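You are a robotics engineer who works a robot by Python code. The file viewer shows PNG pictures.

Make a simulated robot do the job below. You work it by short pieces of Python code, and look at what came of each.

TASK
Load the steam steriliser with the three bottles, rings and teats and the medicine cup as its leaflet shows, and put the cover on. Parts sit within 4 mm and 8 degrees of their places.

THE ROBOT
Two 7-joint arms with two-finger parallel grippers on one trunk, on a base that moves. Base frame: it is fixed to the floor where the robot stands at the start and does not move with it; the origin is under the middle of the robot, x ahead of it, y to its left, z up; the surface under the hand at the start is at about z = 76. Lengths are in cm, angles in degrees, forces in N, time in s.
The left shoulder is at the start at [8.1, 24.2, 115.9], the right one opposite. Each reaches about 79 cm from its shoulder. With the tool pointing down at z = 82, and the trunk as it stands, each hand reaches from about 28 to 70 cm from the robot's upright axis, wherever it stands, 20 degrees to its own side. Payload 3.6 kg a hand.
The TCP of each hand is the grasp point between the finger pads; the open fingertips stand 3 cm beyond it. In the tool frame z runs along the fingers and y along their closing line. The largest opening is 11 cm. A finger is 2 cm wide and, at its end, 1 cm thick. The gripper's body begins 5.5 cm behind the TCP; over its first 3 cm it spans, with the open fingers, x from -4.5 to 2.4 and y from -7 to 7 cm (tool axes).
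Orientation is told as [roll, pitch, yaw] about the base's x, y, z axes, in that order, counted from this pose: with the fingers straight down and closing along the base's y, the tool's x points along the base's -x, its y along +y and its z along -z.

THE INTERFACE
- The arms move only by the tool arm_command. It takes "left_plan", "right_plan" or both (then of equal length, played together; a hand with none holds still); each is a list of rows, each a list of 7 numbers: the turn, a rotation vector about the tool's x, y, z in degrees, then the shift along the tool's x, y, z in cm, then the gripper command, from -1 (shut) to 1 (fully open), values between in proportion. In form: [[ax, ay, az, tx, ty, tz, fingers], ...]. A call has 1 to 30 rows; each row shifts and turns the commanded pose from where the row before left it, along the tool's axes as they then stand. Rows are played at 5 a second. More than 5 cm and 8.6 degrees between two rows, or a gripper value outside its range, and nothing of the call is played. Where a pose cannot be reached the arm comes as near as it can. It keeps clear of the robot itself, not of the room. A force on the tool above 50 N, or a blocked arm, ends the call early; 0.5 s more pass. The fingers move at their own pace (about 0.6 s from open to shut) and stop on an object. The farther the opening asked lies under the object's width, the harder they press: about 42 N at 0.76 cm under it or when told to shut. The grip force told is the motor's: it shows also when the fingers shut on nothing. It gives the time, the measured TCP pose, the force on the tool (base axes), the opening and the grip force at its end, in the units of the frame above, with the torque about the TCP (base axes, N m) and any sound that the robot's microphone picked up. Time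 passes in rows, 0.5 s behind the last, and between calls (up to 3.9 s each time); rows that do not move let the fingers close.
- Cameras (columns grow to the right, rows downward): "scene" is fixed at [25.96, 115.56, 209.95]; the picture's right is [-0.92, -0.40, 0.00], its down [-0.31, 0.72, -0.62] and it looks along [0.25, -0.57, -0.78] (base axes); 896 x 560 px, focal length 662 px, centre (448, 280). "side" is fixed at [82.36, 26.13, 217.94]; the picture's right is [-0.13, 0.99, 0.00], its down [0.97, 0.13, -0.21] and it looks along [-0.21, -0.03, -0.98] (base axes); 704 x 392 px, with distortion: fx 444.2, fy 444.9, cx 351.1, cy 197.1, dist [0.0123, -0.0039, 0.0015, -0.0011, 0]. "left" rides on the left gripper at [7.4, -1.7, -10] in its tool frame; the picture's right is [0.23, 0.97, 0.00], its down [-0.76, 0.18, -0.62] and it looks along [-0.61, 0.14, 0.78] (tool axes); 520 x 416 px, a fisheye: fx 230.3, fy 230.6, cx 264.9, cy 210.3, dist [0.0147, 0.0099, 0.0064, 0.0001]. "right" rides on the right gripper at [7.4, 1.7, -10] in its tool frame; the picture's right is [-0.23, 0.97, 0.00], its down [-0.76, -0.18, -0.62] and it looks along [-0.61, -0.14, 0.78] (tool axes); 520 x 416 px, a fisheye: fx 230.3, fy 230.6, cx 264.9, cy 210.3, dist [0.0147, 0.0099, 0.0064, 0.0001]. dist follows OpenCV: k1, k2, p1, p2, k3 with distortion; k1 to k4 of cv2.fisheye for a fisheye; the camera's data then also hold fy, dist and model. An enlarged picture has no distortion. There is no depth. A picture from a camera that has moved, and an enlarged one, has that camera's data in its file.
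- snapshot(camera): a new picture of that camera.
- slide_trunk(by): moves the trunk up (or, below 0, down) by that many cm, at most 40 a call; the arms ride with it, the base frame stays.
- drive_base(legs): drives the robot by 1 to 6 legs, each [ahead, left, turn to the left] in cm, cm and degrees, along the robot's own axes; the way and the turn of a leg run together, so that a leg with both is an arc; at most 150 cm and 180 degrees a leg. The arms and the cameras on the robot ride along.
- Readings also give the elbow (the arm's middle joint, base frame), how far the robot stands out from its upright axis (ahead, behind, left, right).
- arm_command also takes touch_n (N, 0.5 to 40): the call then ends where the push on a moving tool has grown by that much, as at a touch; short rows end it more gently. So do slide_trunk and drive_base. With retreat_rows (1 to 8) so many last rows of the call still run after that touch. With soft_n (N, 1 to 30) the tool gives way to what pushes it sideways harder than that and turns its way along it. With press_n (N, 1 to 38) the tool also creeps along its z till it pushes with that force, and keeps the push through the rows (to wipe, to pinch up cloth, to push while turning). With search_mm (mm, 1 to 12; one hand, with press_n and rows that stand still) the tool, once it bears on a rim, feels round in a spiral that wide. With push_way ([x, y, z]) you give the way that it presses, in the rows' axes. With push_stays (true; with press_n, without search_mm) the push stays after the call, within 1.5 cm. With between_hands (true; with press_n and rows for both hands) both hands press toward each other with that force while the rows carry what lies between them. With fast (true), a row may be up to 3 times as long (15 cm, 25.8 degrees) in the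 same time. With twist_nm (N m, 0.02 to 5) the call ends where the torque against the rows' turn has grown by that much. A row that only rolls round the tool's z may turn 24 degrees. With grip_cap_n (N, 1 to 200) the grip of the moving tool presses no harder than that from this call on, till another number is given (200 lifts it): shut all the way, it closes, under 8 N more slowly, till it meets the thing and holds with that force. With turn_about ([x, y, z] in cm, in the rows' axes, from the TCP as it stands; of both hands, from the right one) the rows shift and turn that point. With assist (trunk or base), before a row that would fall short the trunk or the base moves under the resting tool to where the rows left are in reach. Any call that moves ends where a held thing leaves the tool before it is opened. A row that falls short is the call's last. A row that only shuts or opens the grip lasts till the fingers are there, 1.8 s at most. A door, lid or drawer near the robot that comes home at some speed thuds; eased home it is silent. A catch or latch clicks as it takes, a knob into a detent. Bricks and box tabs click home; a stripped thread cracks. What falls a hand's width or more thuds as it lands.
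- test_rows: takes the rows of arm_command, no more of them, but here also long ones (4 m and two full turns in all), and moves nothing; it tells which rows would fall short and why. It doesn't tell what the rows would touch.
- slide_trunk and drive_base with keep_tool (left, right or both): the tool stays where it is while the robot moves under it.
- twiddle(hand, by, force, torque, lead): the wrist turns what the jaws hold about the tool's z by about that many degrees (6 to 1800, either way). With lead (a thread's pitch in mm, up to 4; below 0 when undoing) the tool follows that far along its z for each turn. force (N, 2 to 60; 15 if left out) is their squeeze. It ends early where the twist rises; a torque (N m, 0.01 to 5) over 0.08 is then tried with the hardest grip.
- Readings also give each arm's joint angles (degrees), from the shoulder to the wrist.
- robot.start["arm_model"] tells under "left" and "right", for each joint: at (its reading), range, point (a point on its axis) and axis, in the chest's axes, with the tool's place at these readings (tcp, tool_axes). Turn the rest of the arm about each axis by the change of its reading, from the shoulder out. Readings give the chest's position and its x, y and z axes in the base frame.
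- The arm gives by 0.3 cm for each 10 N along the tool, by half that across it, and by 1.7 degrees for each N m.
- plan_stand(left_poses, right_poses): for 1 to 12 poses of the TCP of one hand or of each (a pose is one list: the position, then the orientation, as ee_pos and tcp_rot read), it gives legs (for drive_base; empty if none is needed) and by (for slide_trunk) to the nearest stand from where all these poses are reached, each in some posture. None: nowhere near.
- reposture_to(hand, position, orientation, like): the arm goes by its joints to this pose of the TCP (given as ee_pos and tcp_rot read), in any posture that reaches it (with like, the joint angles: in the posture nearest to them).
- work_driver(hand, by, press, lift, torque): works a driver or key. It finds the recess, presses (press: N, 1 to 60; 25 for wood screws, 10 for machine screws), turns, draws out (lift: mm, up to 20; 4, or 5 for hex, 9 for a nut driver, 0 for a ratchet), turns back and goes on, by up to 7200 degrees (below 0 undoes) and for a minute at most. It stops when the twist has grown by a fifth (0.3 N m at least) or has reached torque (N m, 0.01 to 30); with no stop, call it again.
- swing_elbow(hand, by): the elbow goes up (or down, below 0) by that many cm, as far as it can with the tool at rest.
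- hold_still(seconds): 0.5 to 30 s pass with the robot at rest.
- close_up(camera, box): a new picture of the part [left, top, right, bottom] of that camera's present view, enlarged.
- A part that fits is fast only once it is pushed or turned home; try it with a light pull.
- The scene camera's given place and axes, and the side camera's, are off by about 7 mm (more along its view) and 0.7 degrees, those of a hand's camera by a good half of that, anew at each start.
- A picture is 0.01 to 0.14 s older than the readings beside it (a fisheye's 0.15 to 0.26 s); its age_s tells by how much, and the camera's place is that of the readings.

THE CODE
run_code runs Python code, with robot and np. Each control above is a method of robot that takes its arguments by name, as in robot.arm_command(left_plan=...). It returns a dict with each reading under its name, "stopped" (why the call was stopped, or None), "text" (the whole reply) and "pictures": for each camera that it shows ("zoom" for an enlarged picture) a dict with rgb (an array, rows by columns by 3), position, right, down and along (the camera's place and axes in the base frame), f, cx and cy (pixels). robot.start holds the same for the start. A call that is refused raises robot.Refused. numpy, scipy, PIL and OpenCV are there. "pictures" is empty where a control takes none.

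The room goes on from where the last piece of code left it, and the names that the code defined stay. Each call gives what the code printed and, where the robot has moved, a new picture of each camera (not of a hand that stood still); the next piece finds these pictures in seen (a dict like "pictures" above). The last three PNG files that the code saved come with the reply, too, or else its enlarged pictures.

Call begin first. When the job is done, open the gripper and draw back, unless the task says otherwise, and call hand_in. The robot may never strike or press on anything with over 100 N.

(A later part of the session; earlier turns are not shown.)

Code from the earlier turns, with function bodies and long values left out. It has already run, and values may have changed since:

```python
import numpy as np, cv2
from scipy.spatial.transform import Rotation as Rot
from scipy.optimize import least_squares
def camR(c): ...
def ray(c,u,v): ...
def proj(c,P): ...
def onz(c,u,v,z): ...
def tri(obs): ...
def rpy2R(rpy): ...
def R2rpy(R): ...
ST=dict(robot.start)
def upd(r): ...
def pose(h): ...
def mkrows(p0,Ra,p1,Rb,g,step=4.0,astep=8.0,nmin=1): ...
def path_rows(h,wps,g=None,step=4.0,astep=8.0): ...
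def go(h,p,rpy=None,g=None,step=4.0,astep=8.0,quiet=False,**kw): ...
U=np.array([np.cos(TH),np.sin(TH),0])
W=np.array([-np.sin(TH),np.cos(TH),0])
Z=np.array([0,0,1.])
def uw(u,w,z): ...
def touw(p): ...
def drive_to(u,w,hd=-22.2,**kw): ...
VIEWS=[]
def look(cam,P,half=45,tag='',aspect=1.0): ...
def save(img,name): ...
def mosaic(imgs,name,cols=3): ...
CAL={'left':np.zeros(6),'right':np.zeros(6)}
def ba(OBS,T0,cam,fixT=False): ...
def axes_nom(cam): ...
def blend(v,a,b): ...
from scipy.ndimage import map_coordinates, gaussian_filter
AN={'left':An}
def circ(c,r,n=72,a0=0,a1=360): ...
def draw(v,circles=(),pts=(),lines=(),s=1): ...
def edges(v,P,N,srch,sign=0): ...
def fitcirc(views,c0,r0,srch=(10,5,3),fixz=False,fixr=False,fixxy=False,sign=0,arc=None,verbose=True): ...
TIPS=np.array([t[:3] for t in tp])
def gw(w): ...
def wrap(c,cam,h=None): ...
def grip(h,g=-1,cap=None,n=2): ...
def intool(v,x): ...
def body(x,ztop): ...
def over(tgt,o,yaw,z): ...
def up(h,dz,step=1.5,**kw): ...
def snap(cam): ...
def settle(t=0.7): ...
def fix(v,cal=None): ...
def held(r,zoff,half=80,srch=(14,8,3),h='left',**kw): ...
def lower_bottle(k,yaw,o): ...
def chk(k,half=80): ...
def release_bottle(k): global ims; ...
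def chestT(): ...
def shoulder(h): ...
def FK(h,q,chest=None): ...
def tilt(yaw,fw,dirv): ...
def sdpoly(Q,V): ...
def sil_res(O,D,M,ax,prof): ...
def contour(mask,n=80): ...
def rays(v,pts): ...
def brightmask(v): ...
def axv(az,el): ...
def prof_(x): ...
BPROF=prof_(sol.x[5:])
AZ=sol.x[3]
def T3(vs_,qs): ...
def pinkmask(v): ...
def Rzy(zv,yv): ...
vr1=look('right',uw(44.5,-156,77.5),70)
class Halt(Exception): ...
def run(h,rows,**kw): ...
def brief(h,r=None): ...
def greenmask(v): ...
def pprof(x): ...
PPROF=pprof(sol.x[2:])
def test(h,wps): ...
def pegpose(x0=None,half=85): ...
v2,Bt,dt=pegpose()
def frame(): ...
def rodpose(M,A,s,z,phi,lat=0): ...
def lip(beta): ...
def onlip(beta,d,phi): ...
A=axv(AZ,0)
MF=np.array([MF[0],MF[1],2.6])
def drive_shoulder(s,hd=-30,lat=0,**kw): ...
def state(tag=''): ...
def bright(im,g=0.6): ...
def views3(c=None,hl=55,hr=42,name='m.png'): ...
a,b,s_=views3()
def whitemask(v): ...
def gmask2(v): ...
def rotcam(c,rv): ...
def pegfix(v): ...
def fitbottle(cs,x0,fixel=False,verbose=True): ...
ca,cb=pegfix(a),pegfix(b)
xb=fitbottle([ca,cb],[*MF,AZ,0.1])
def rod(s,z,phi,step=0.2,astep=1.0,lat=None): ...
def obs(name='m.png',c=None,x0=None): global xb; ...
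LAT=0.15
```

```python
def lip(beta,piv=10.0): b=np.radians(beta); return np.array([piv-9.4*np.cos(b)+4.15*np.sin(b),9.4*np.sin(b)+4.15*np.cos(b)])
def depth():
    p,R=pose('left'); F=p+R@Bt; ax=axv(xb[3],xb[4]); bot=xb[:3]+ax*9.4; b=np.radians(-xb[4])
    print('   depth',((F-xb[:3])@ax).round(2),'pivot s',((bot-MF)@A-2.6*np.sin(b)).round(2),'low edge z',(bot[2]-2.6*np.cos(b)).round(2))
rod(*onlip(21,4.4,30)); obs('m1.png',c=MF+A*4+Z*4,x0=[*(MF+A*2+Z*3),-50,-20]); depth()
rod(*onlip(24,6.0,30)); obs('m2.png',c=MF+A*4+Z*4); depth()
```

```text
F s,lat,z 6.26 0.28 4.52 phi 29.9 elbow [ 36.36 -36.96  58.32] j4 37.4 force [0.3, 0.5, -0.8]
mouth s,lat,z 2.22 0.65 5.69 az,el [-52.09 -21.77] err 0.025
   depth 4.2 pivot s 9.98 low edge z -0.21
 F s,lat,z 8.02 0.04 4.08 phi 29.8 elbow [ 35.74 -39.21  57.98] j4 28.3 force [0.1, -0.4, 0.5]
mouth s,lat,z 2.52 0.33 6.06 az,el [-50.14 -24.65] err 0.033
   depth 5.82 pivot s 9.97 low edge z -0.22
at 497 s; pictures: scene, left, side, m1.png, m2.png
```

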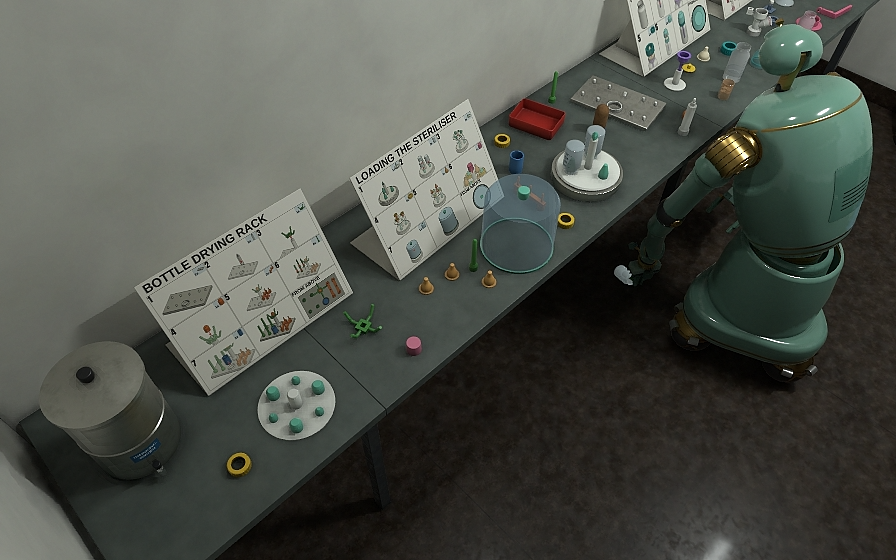

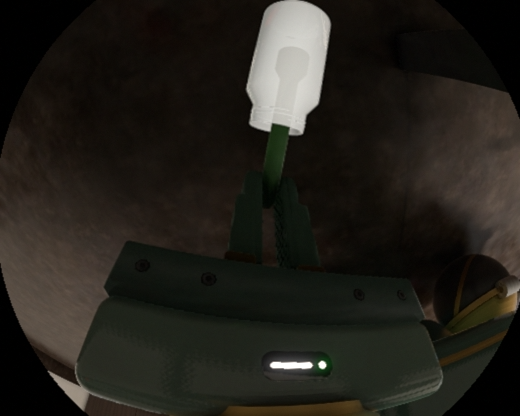

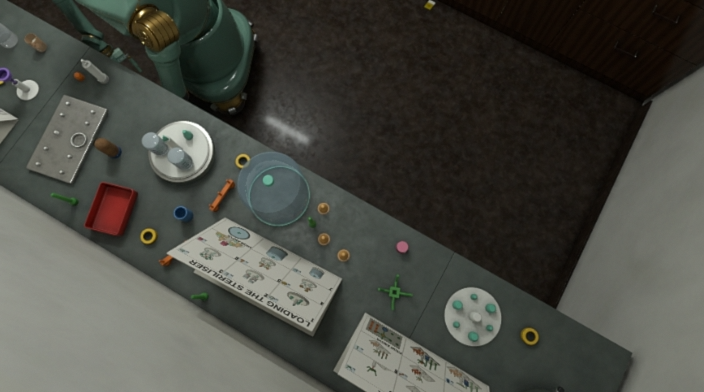

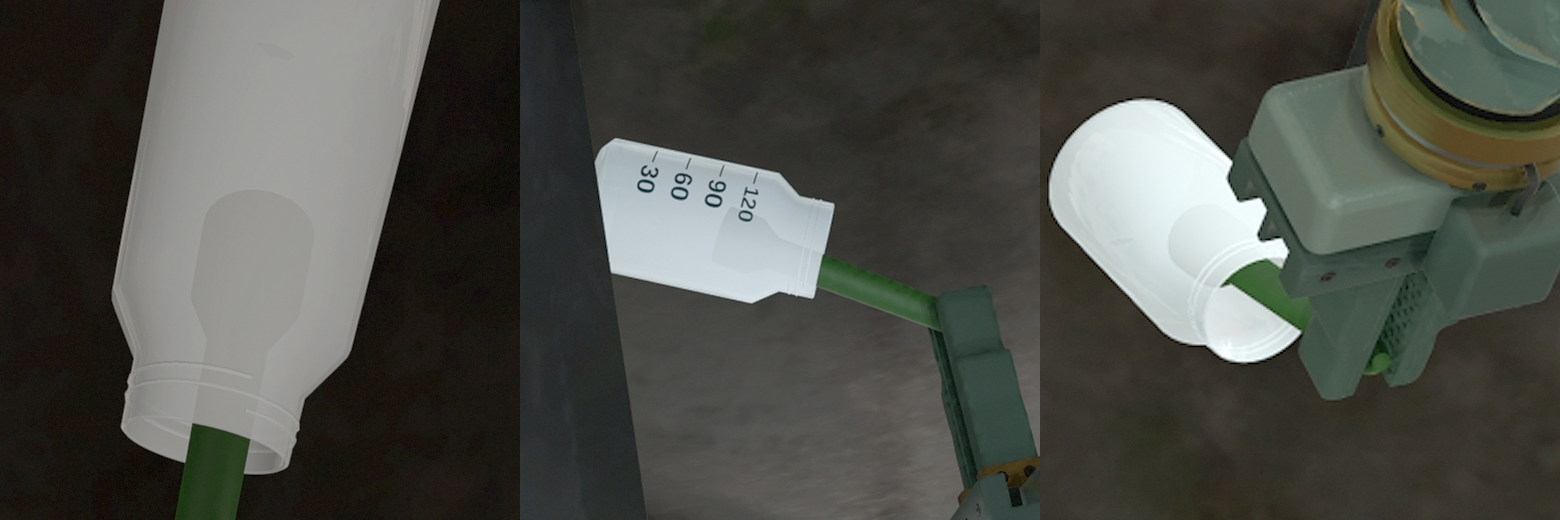

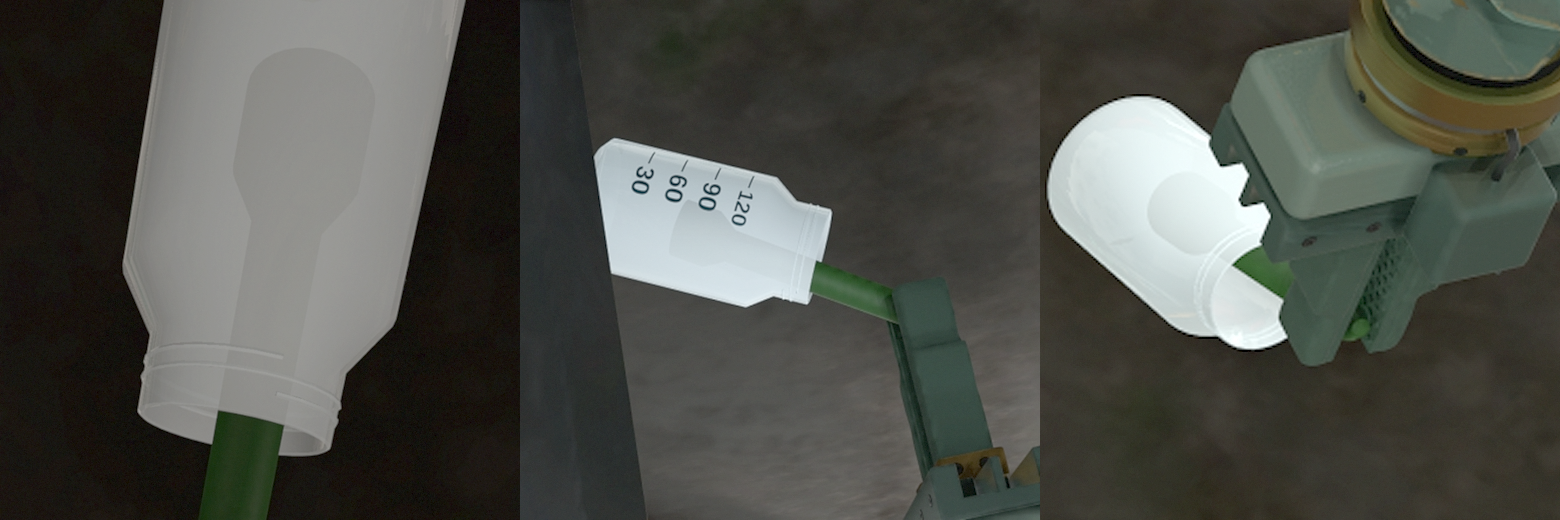

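```python
rod(*onlip(25,6.9,30))
def armclear():
    s_=touw(shoulder('left')); e=touw(np.array(ST['left_elbow'])); u=[s_[0]+(e[0]-s_[0])*(s_[2]-z_)/(s_[2]-e[2]) for z_ in (76,72)]
    print('   upper arm axis u at table height',np.round(u,1),'shoulder',s_); return max(u)
armclear()
drive_shoulder(-15.4,keep_tool='left'); state(); armclear()
obs('m1.png',c=MF+A*4+Z*4); depth()
```

```text
F s,lat,z 8.96 0.16 3.79 phi 30.3 elbow [ 35.14 -41.83  57.62] j4 18.4 force [-0.1, 0.9, 0.2]
   upper arm axis u at table height [29.7 30.9] shoulder [ 26.3  -39.    87.77]
base [  6.   -61.91] -29.8 None
shoulder s,lat -15.3 -0.2 u,w [ 28.96 -40.85  87.63] elbows [ 38.06 -39.68  57.99] [  23.99 -110.4    65.16]
 F s,lat,z 8.96 0.21 3.75 phi 30.3 elbow [ 38.06 -39.68  57.99] j4 31.1 force [0.1, -0.4, 0.3]
   upper arm axis u at table height [32.5 33.8] shoulder [ 28.96 -40.85  87.63]
mouth s,lat,z 2.63 0.5 6.28 az,el [-51.4 -26. ] err 0.029
   depth 6.8 pivot s 9.94 low edge z -0.18
at 502 s; pictures: scene, right, left, side, m1.png
```

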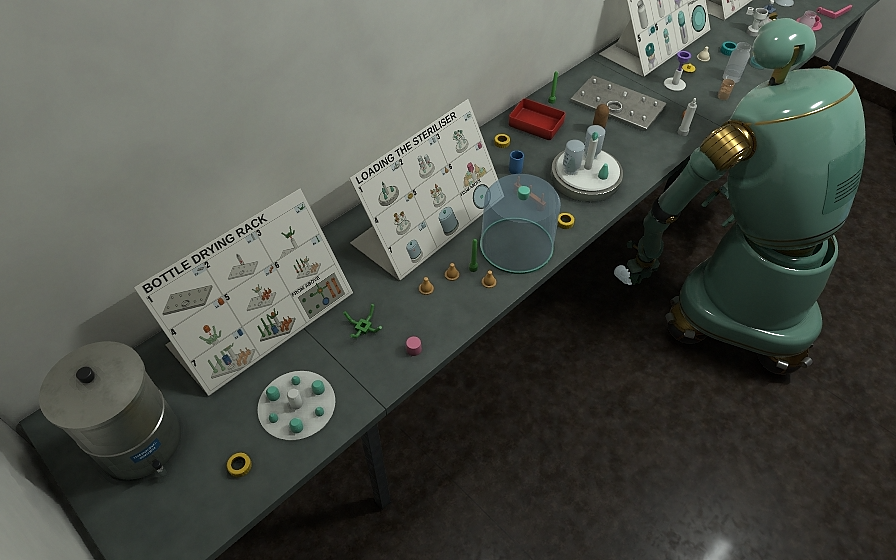

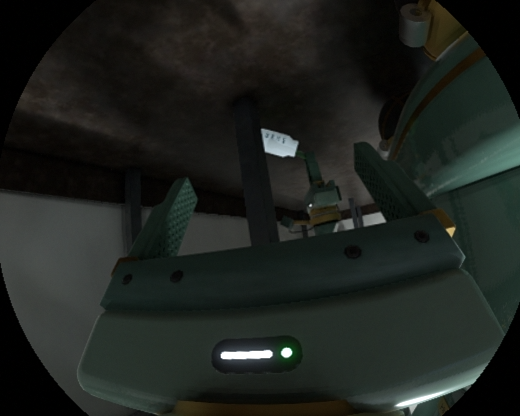

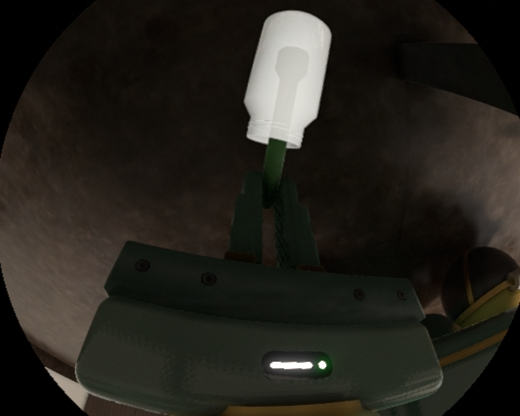

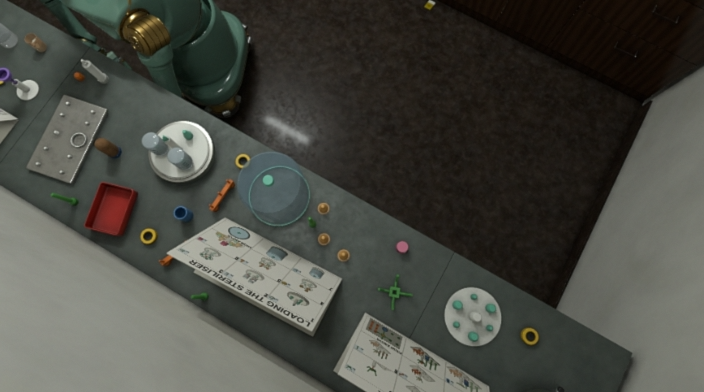

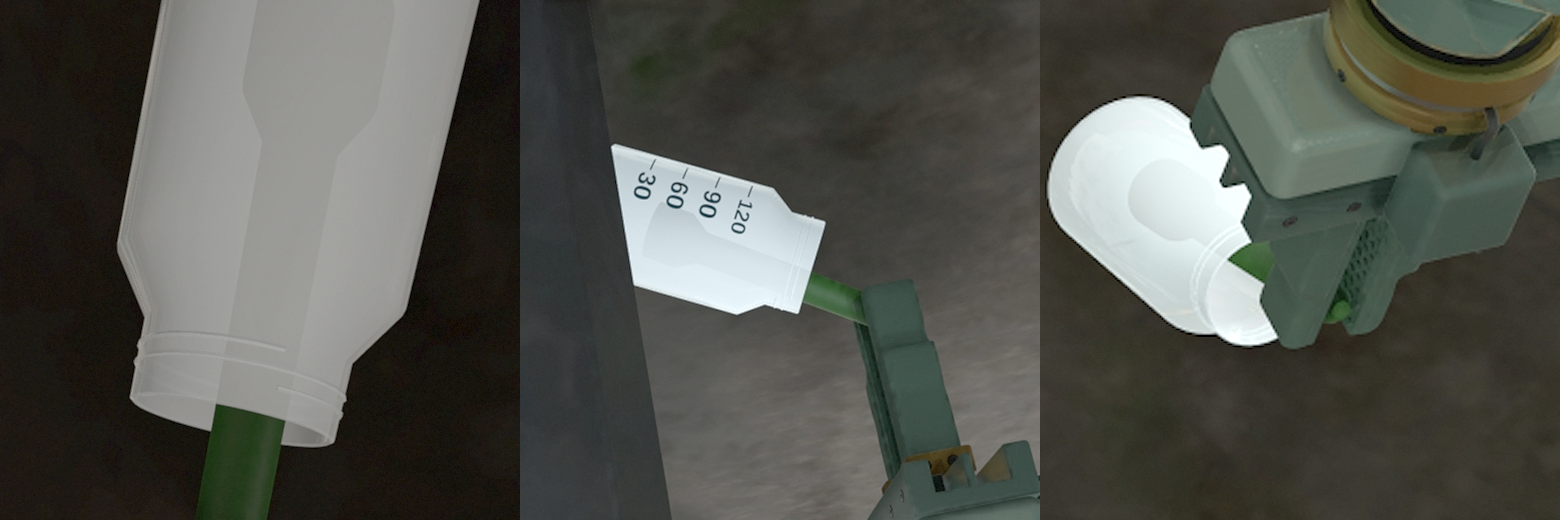

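```python
def wdist(s,z,phi): p,R=rodpose(MF,A,s,z,phi,LAT); return np.linalg.norm(p-19*R[:,2]-shoulder('left'))
def zfor(s,phi,dist=60.3):
    zs=np.arange(2,25,0.02); 
    for z_ in zs:
        if wdist(s,z_,phi)<=dist: return z_
for k in (onlip(24.5,8,29),onlip(23,8,24),onlip(22.5,8,22)): print(np.round(k,2),wdist(*k).round(2))
rod(*onlip(24.5,8.0,29)); armclear()
rod(*onlip(23,8.0,24)); armclear(); obs('m1.png',c=MF+A*5+Z*4); depth()
for s,phi in ((10.2,20),(10.2,15),(10.4,10)):
    z_=max(zfor(s,phi,60.45),4.3); print(s,z_,phi); rod(s,z_,phi); 
    if armclear()>34.2: break
obs('m2.png',c=MF+A*5+Z*4); depth()
```

```text
[ 9.88  3.28 29.  ] 60.14
[10.04  3.7  24.  ] 60.25
[10.1   3.89 22.  ] 60.35
 F s,lat,z 9.8 0.21 3.21 phi 29.0 elbow [ 36.62 -42.42  57.47] j4 18.7 force [0.6, -0.2, -0.1]
   upper arm axis u at table height [31.9 32.9] shoulder [ 28.96 -40.85  87.63]
 F s,lat,z 9.99 0.08 3.78 phi 24.1 elbow [ 35.38 -42.37  56.8 ] j4 17.5 force [-0.9, 1.0, -0.2]
   upper arm axis u at table height [31.4 32.2] shoulder [ 28.96 -40.85  87.63]
mouth s,lat,z 2.37 0.42 6.09 az,el [-50.67 -24.41] err 0.029
   depth 7.89 pivot s 9.86 low edge z -0.17
10.2 4.3 20
 F s,lat,z 10.19 0.02 4.33 phi 20.2 elbow [ 34.24 -42.57  57.  ] j4 15.1 force [-0.6, 0.3, 0.1]
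   upper arm axis u at table height [31.  31.7] shoulder [ 28.96 -40.85  87.63]
10.2 5.140000000000002 15
 F s,lat,z 10.2 0.25 5.16 phi 15.6 elbow [ 33.16 -42.86  56.76] j4 11.7 force [0.6, -0.8, 0.0]
   upper arm axis u at table height [30.5 31.1] shoulder [ 28.93 -40.85  87.66]
10.4 6.460000000000004 10
 F s,lat,z 10.37 0.08 6.56 phi 10.1 elbow [ 32.43 -42.91  56.58] j4 10.6 force [-0.6, 0.1, 0.1]
   upper arm axis u at table height [30.3 30.7] shoulder [ 28.95 -40.85  87.64]
mouth s,lat,z 2.45 0.31 7.02 az,el [-50.89 -12.04] err 0.023
   depth 7.84 pivot s 11.1 low edge z 2.51
at 514 s; pictures: scene, left, side, m1.png, m2.png
```

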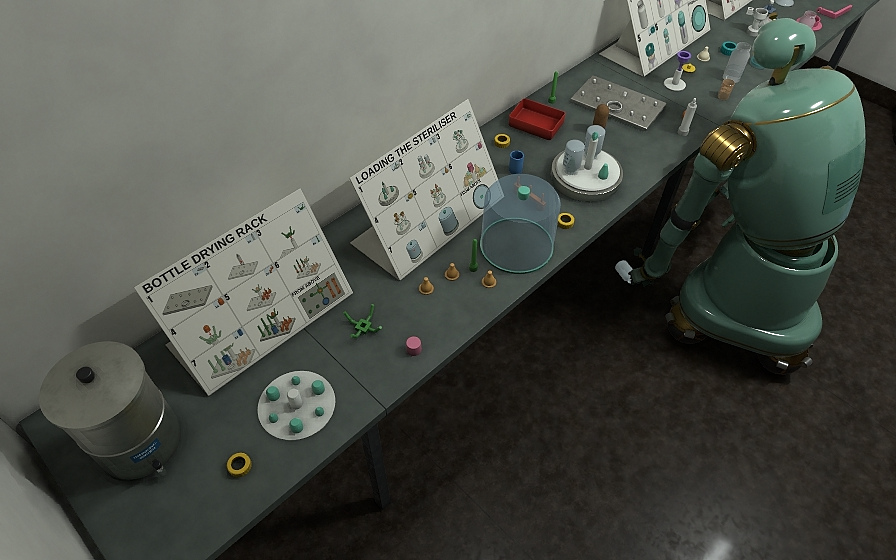

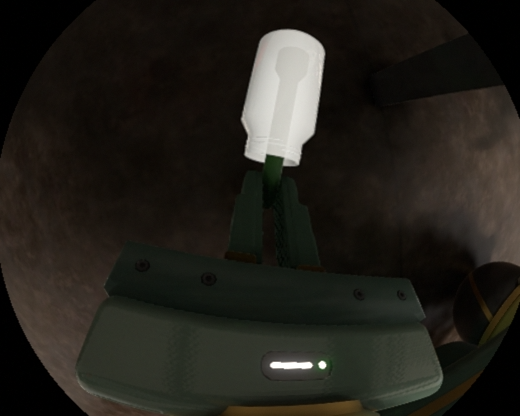

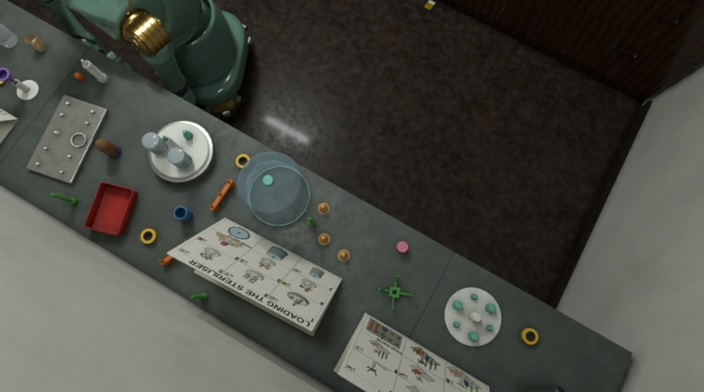

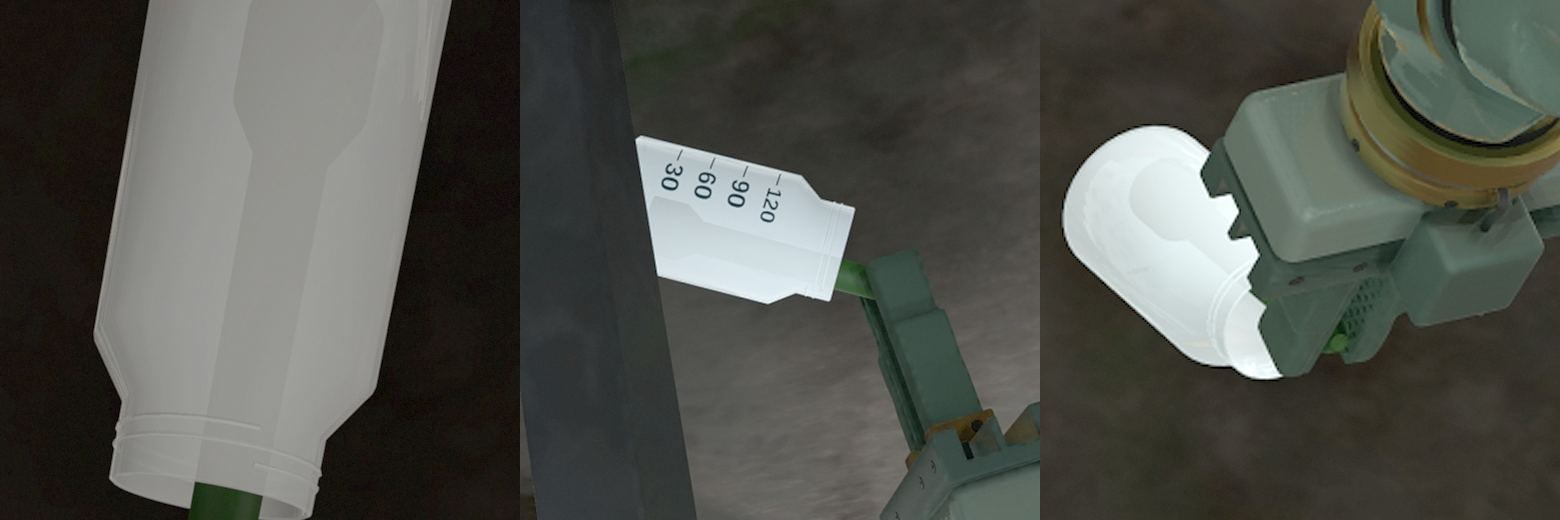

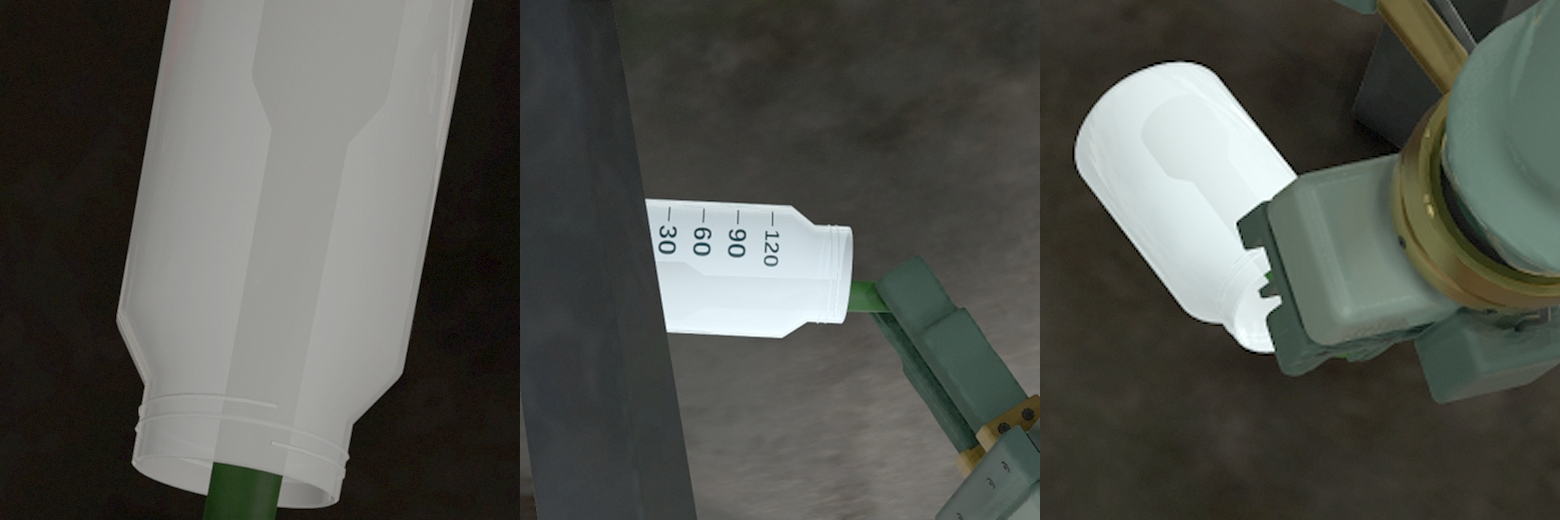

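```python
for s,phi in ((12.3,0),(14.2,-10)):
    z_=zfor(s,phi,60.2); rod(s,z_,phi,step=0.4,astep=1.5); armclear()
x,y,hd=ST['robot x, y, heading']; b_=touw(np.array([x,y,0]))
r=drive_to(b_[0]-12,b_[1]+5,hd,touch_n=6); settle(); brief('left')
if not r['stopped']:
    r=drive_to(-32,-50,-22.2,touch_n=6); settle(); brief('left')
    print(ST['left_joint angles'],ST['right_joint angles'])
```

```text
F s,lat,z 12.17 0.21 9.71 phi 0.8 elbow [ 31.91 -41.16  56.09] j4 14.3 force [-0.3, -1.0, -0.7]
   upper arm axis u at table height [30.1 30.4] shoulder [ 29.   -40.62  87.61]
 F s,lat,z 14.3 0.09 14.04 phi -9.9 elbow [ 31.43 -40.01  56.22] j4 19.1 force [-0.1, 0.0, -0.7]
   upper arm axis u at table height [29.9 30.2] shoulder [ 28.99 -40.63  87.61]
base [ -5.77 -56.61] -29.6 None
left pos [ 13.6  -53.51  13.65] rot [  0.   42.8 129. ] F [ 0.1 -0.4 -0.5] w 1.05 g 21.5 stop 
base [-33.46 -51.87] -22.9 None
left pos [ -9.49 -33.49  13.65] rot [  0.   42.8 136.1] F [-0.4  0.7 -0.4] w 1.05 g 21.3 stop 
[35.0, 7.4, -86.4, 19.1, -91.3, -40.5, -5.5] [40.7, 48.4, -86.7, 80.6, -18.6, 10.7, 28.3]
at 529 s; pictures: scene, right, left, side
```

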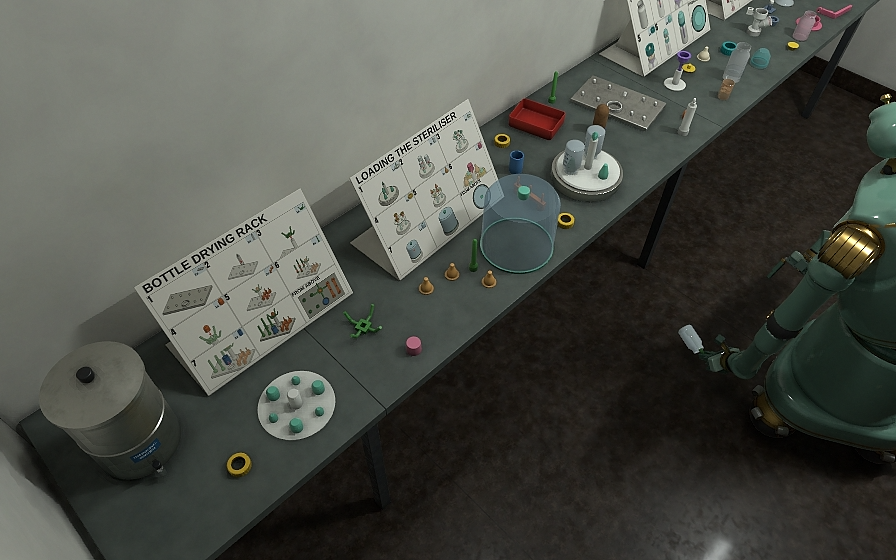

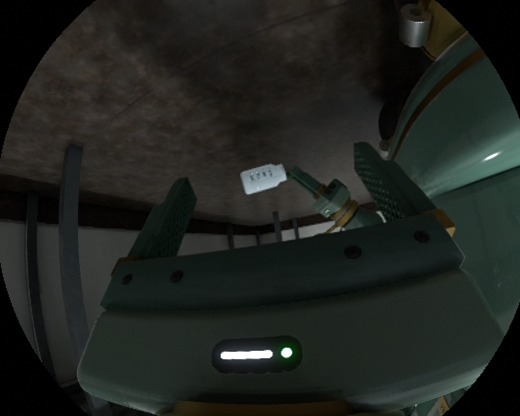

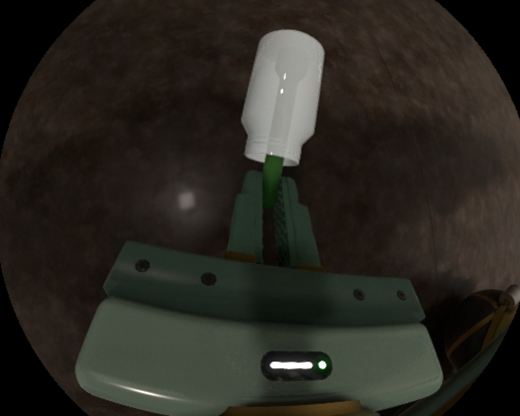

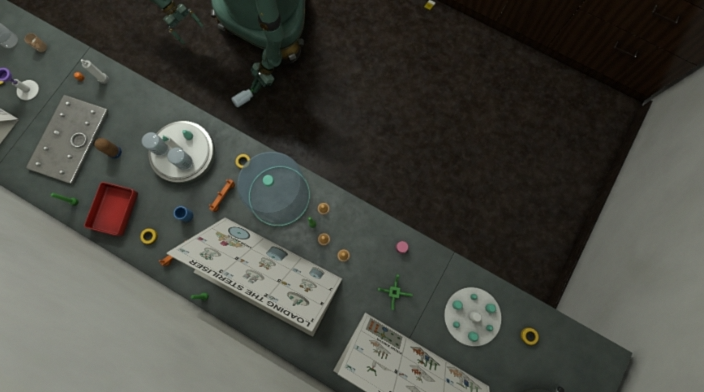

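```python
def rodR(dirh,elev):
    a0=np.degrees(np.arctan2(dt[2],dt[0])); return tilt(np.degrees(np.arctan2(dirh[1],dirh[0]))+180,a0+elev,dirh)
def hdir(deg): return U*np.cos(np.radians(deg))+W*np.sin(np.radians(deg))
p,R=pose('left'); go('left',p+Z*18+U*3,rodR(hdir(-30),18),step=1.2,astep=2)
sr=shoulder('right'); go('right',sr+U*16-W*10-Z*50,[0,0,-22],step=3,astep=6)
r=upd(robot.slide_trunk(by=28,touch_n=10)); print(r['stopped'],ST['chest position']); settle(); brief('left')
sl=shoulder('left'); sr=shoulder('right'); print(touw(sl),touw(sr),ST['left_joint angles'])
mid=(sl+sr)/2
RLh=rodR(hdir(-75),20); PLh=mid+U*44+W*9; PLh[2]=101
wl=[(sl+U*36-W*4-Z*38,rodR(hdir(-50),20)),(PLh,RLh)]
test('left',wl)
d_=RLh@dt; Fh=PLh+RLh@Bt; PRh=Fh+d_*0.5
for sg in (1,-1):
    RRh=Rzy(-d_,sg*np.cross(Z,d_)); print('x axis',touw(RRh[:,0])); test('right',[(sr+U*34-W*6-Z*22,[0,0,-22]),(PRh+d_*10,RRh),(PRh,RRh)])
```

```text
left pos [ -6.75 -34.49  31.73] rot [  0.2  50.9 128.2] F [-0.5 -0.2 -0.1] w 1.05 g 21.6 stop 
right pos [-29.93 -80.81  37.8 ] rot [  0.   -0.1 -21.7] F [0.4 0.2 0.5] w 10.98 g 0.0 stop 
None [-44.91, -37.7, 116.66]
left pos [ -6.76 -34.67  59.77] rot [  0.2  51.1 128.3] F [-0.1 -1.   0.3] w 1.05 g 21.3 stop 
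[-25.14 -27.7  116.35] [-25.66 -76.04 116.35] [19.4, 39.0, -68.7, 83.9, -41.1, -23.0, -83.1]
every row is in reach
x axis [-0.09  0.33  0.94]
every row is in reach
x axis [ 0.09 -0.33 -0.94]
every row is in reach
at 555 s; pictures: scene, right, left, side
```

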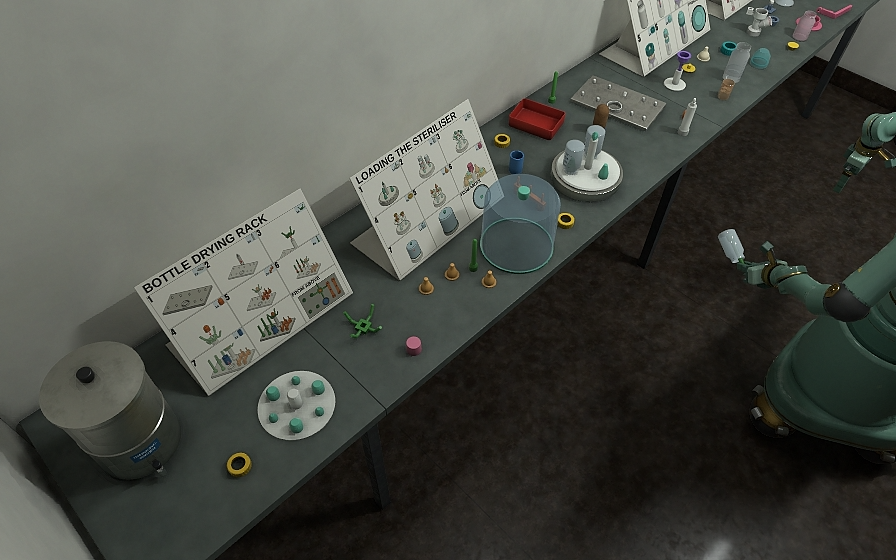

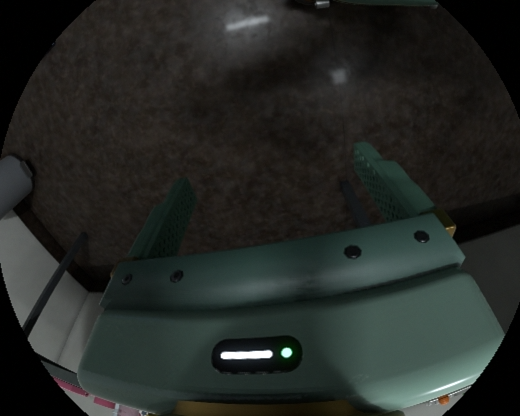

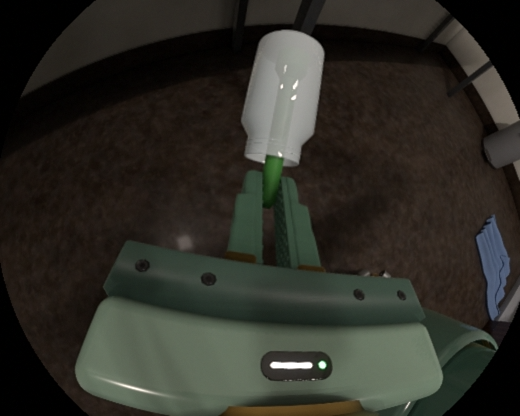

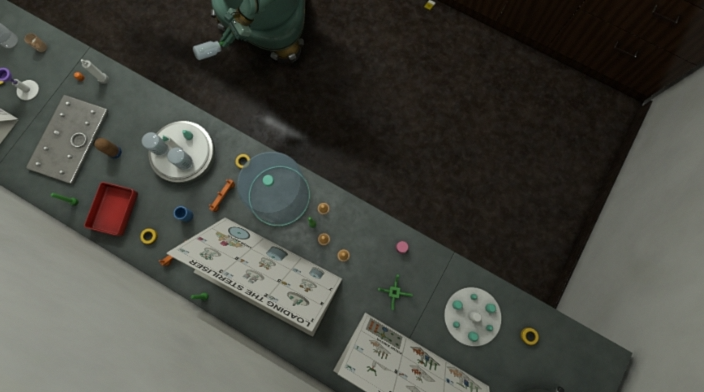

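```python
PLh[2]=103
wl=[(sl+U*36-W*4-Z*38,rodR(hdir(-50),20)),(PLh,RLh)]
r=run('left',path_rows('left',wl,step=1.5,astep=2.5)); brief('left',r); print(ST['left_joint angles'],touw(np.array(ST['left_elbow'])))
wr=[(sr+U*34-W*6-Z*22,[0,0,-22]),(sr+U*38-W*4-Z*6,[0,0,-22])]
if test('right',wr):
    r=run('right',path_rows('right',wr,step=4,astep=6)); brief('right',r)
    drive_to(2,-40,touch_n=8); settle(); brief('left'); print(touw(pose('left')[0]),touw(pose('right')[0]),touw(np.array(ST['left_elbow'])))
```

```text
left pos [  0.97 -46.67 102.9 ] rot [ 0.  52.9 82.6] F [ 0.2  0.3 -0.8] w 1.05 g 21.6 stop 
[137.4, 34.6, -146.3, 108.2, 10.4, 22.8, -102.4] [ -2.62 -11.7  130.72]
every row is in reach
right pos [-18.85 -78.43 110.34] rot [ -0.4   0.2 -21.9] F [-0.2 -0.5 -0.2] w 10.98 g 0.1 stop 
base [  2.32 -39.76] -21.9 None
left pos [ 38.87 -48.5  102.74] rot [ 0.  52.9 83.4] F [ 0.1 -1.  -0.9] w 1.05 g 21.7 stop 
[ 54.31 -30.22 102.74] [ 48.54 -67.22 110.31] [ 32.48   0.8  130.68]
at 579 s; pictures: scene, right, left, side
```

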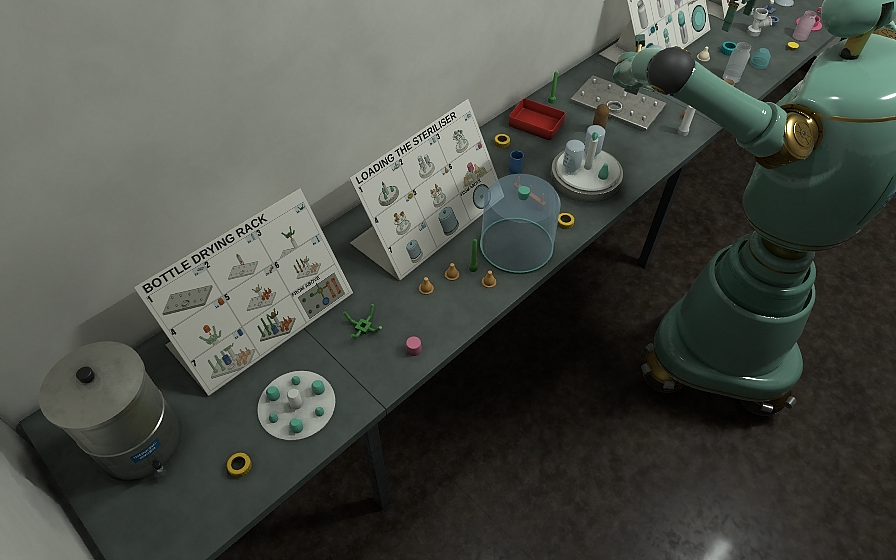

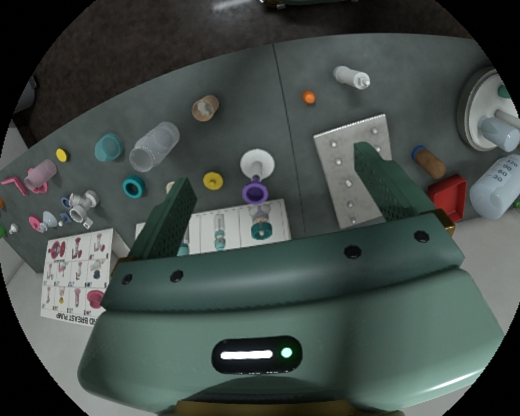

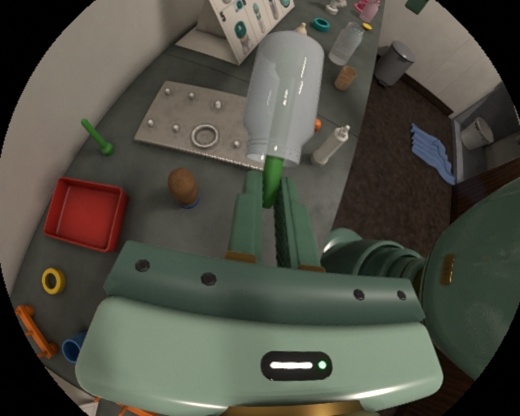

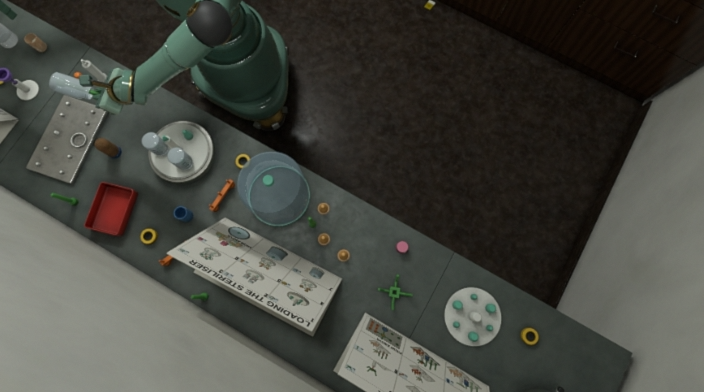

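```python
p,R=pose('left'); d_=R@dt; F_=p+R@Bt; y_=np.cross(Z,d_); y_/=np.linalg.norm(y_); n_=np.cross(d_,y_)
bx=d_*np.cos(np.radians(2))-n_*np.sin(np.radians(2)); Mb=F_-7.88*d_-0.93*n_
PRh=Mb+bx*8.4; RRh=Rzy(-bx,y_); print(touw(PRh),touw(RRh[:,0]))
def ring3(c,ax,r,n=36):
    a=np.cross(ax,[0.3,0.5,0.8]); a/=np.linalg.norm(a); b=np.cross(ax,a); t=np.linspace(0,2*np.pi,n+1); return c+r*(np.outer(np.cos(t),a)+np.outer(np.sin(t),b))
def botlines(M,ax): return [ring3(M+ax*s,ax,r) for s,r in ((0,1.88),(2.46,2.6),(9.27,2.6))]
if test('right',[(PRh+bx*14+Z*3,RRh),(PRh+bx*6,RRh),(PRh,RRh),(PRh+bx*14,RRh),(uw(50,-58,112),[0,0,-60]),(uw(50,-58,112),[0,0,-22])]):
    go('right',PRh+bx*14+Z*3,RRh,g=gw(7.6),step=3,astep=6); print(ST['right_joint angles'],touw(np.array(ST['right_elbow'])))
    go('right',PRh+bx*6,RRh,step=1.5); settle()
    a=look('left',Mb+bx*7,85); b=look('right',Mb+bx*6,70)
    pr_,Rr_=pose('right'); tips=[pr_+Rr_@np.array([x,y,3]) for x in(-1,1) for y in(-3.8,3.8)]
    mosaic([draw(a,lines=botlines(Mb,bx),pts=tips),draw(b,lines=botlines(Mb,bx),pts=tips)],'m.png')
```

```text
[ 57.66 -42.01 104.05] [-0.08  0.3   0.95]
right hand would fall short: row 1, 2, 3, 4, 5 (row 1: joint 5 at its end (1 is at the shoulder); short by 13.8 cm and 77.0 degrees; another posture of the arm reaches the last pose; with assist the robot looks for a place from which the rows are in reach)
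at 579 s; pictures: scene, side
```

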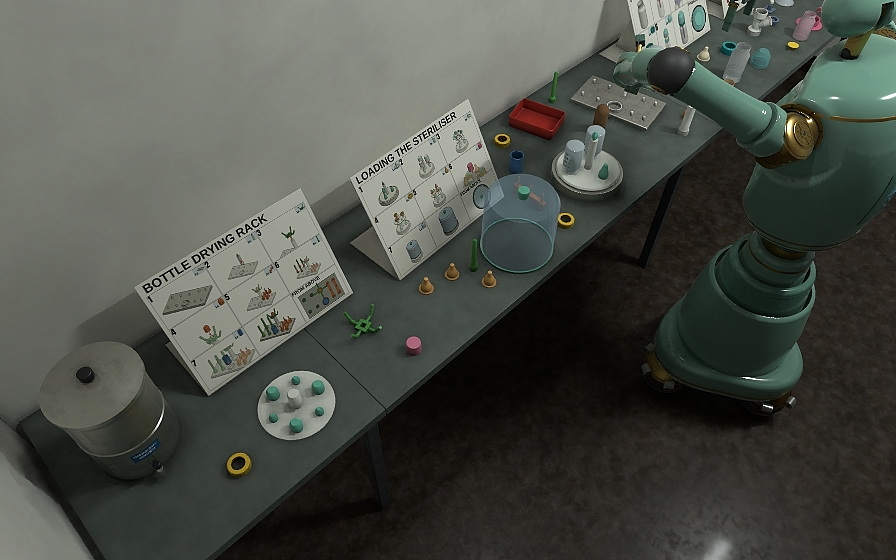

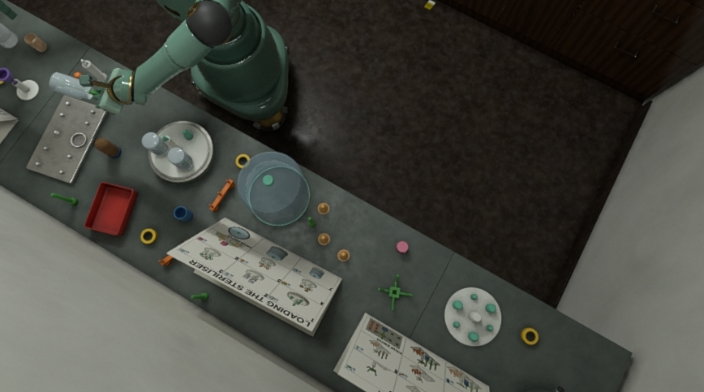

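```python
RRh=Rzy(-bx,-y_); print(touw(RRh[:,0]),ST['right_joint angles'])
if test('right',[(uw(52,-66,112),[0,0,60]),(PRh+bx*14+Z*3,RRh),(PRh+bx*6,RRh),(PRh,RRh),(PRh+bx*14,RRh),(uw(50,-58,112),[0,0,83]),(uw(50,-58,112),[0,0,-22])]):
    go('right',uw(52,-66,112),[0,0,60],g=gw(7.6),step=3,astep=7)
    go('right',PRh+bx*14+Z*3,RRh,step=3,astep=6); print(ST['right_joint angles'],touw(np.array(ST['right_elbow'])))
    go('right',PRh+bx*6,RRh,step=1.5); settle()
    a=look('left',Mb+bx*7,85); b=look('right',Mb+bx*6,70)
    pr_,Rr_=pose('right'); tips=[pr_+Rr_@np.array([x,y,3]) for x in(-1,1) for y in(-3.8,3.8)]
    mosaic([draw(a,lines=botlines(Mb,bx),pts=tips),draw(b,lines=botlines(Mb,bx),pts=tips)],'m.png')
```

```text
[ 0.08 -0.3  -0.95] [109.8, 54.9, -78.0, 107.3, 154.0, -137.7, 106.2]
every row is in reach
right pos [ 23.11 -80.54 111.88] rot [ 0.2  0.2 59.8] F [ 0.2 -0.3  0.6] w 7.63 g 0.0 stop 
right pos [ 35.98 -73.95 111.49] rot [ -0.8 -72.3  84.5] F [-0.2  0.2 -0.5] w 7.63 g 0.0 stop 
[79.7, 24.0, -34.1, 52.2, 164.2, -127.2, -26.1] [ 38.56 -75.14 108.75]
right pos [ 36.89 -66.49 106.01] rot [ -0.7 -72.   84.2] F [ 0.2 -0.2  0.5] w 7.63 g 0.1 stop
at 589 s; pictures: scene, right, side, m.png
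```

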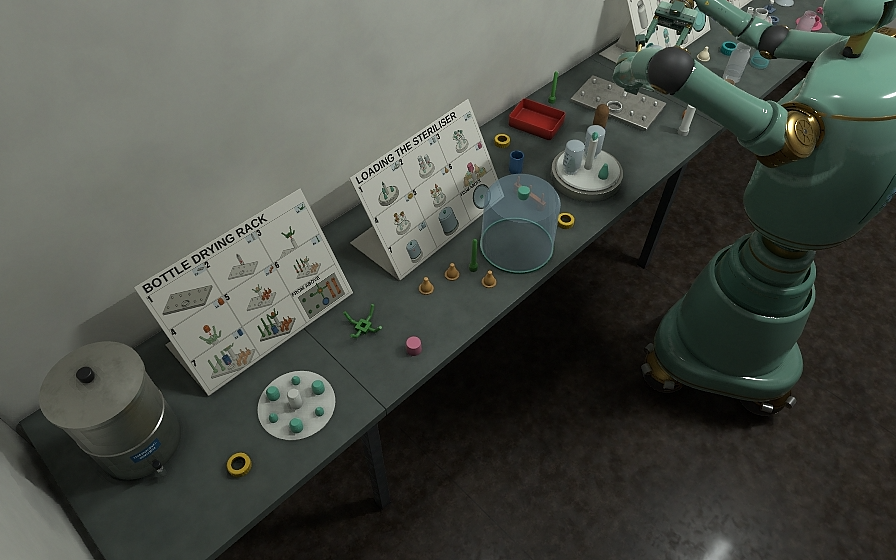

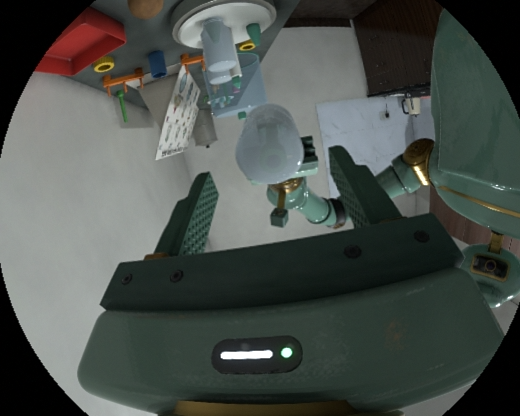

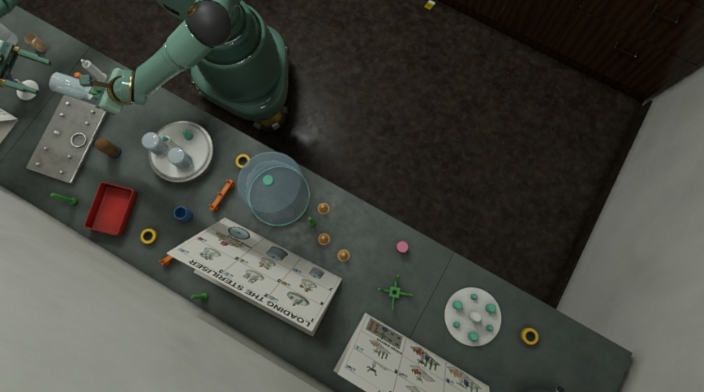

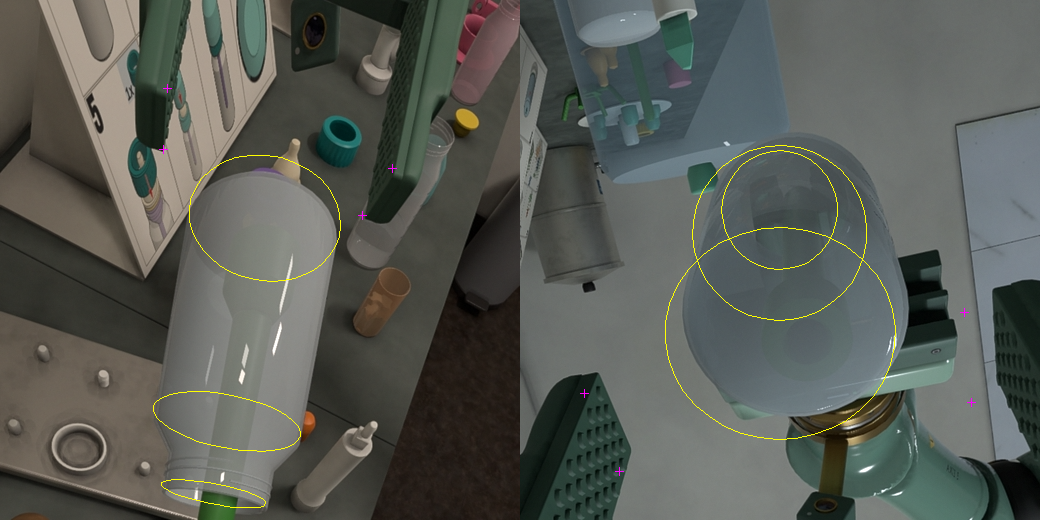

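```python
RVs=[v for v in VIEWS if v['cam']=='right']; print([(v['id'],v['tp'].round(0).tolist()) for v in RVs[:7]])
Ar=axes_nom('right'); print(np.abs(Ar-AN['right']).max()); AN['right']=Ar
fv=[v for v in VIEWS if v['cam']=='left' and abs(v['f']-VIEWS[0]['f'])>0 and abs(v['tp'][2]-100)<0.4 and abs(v['tp'][0]-29.4)<0.6][-2:]
for v,qs,yy in ((fv[0],[(350,230),(349,385)],-5.5),(fv[1],[(260,214),(180,345)],5.5)):
    v=dict(v); v['rel']=True
    for q in qs:
        o,d=ray(fix(v),*q); o=(o-v['tp'])@v['tR']; d=d@v['tR']; print(o+d*(3-o[2])/d[2])
OB=[(RVs[1],TIPS[0],(334,148)),(RVs[1],TIPS[1],(192,274)),(RVs[2],TIPS[0],(455,117)),(RVs[3],TIPS[0],(383,130))]
def fobs(v,w_,qs):
    v=dict(v); v['rel']=True
    return [(v,v['tp']+v['tR']@np.array([x,y,3]),q) for (x,y),q in zip([(0.85,-w_/2-0.08),(-1.0,-w_/2-0.08),(0.85,w_/2+0.08),(-1.0,w_/2+0.08)],qs) if q is not None]
OB+=fobs(b,7.63,[(77,374),(111,451),(473,288),None])+fobs(vr1,3.17,[(174,232),(200,318),(352,191),None])
OB+=[(vr1,uw(44.57,-151.71,78.15),(328,396)),(vr1,uw(45.07,-152.35,78.2),(297,380))]
def res(x): return np.concatenate([(proj(fix(v,x),P_)[0]-q)/3.0 for v,P_,q in OB]+[x[:3]/0.4,x[3:]/0.4])
s=least_squares(res,np.zeros(6),loss='soft_l1'); print(s.x,(s.fun[:-6]*3).reshape(-1,2).round(0).tolist()); CAL['right']=s.x
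mosaic([draw(a,lines=botlines(Mb,bx),pts=tips),draw(b,lines=botlines(Mb,bx),pts=tips)],'m.png')
```

```text
[(32, [6.0, -73.0, 114.0]), (35, [6.0, -73.0, 114.0]), (37, [6.0, -73.0, 114.0]), (48, [6.0, -73.0, 114.0]), (94, [-19.0, -163.0, 85.0]), (107, [-2.0, -91.0, 26.0]), (110, [-2.0, -91.0, 26.0])]
0.000878753047608895
[ 0.89 -5.58  3.  ]
[-1.01 -5.56  3.  ]
[0.93 5.67 3.  ]
[-0.94  5.6   3.  ]
[-0.38 -0.45 -0.12  0.12  0.22 -0.36] [[-1.0, -0.0], [-3.0, 1.0], [1.0, -3.0], [0.0, -1.0], [1.0, -1.0], [-1.0, -3.0], [1.0, 3.0], [-0.0, -1.0], [-0.0, -5.0], [-1.0, 3.0], [-2.0, 2.0], [4.0, 7.0]]
at 589 s; pictures: m.png
```

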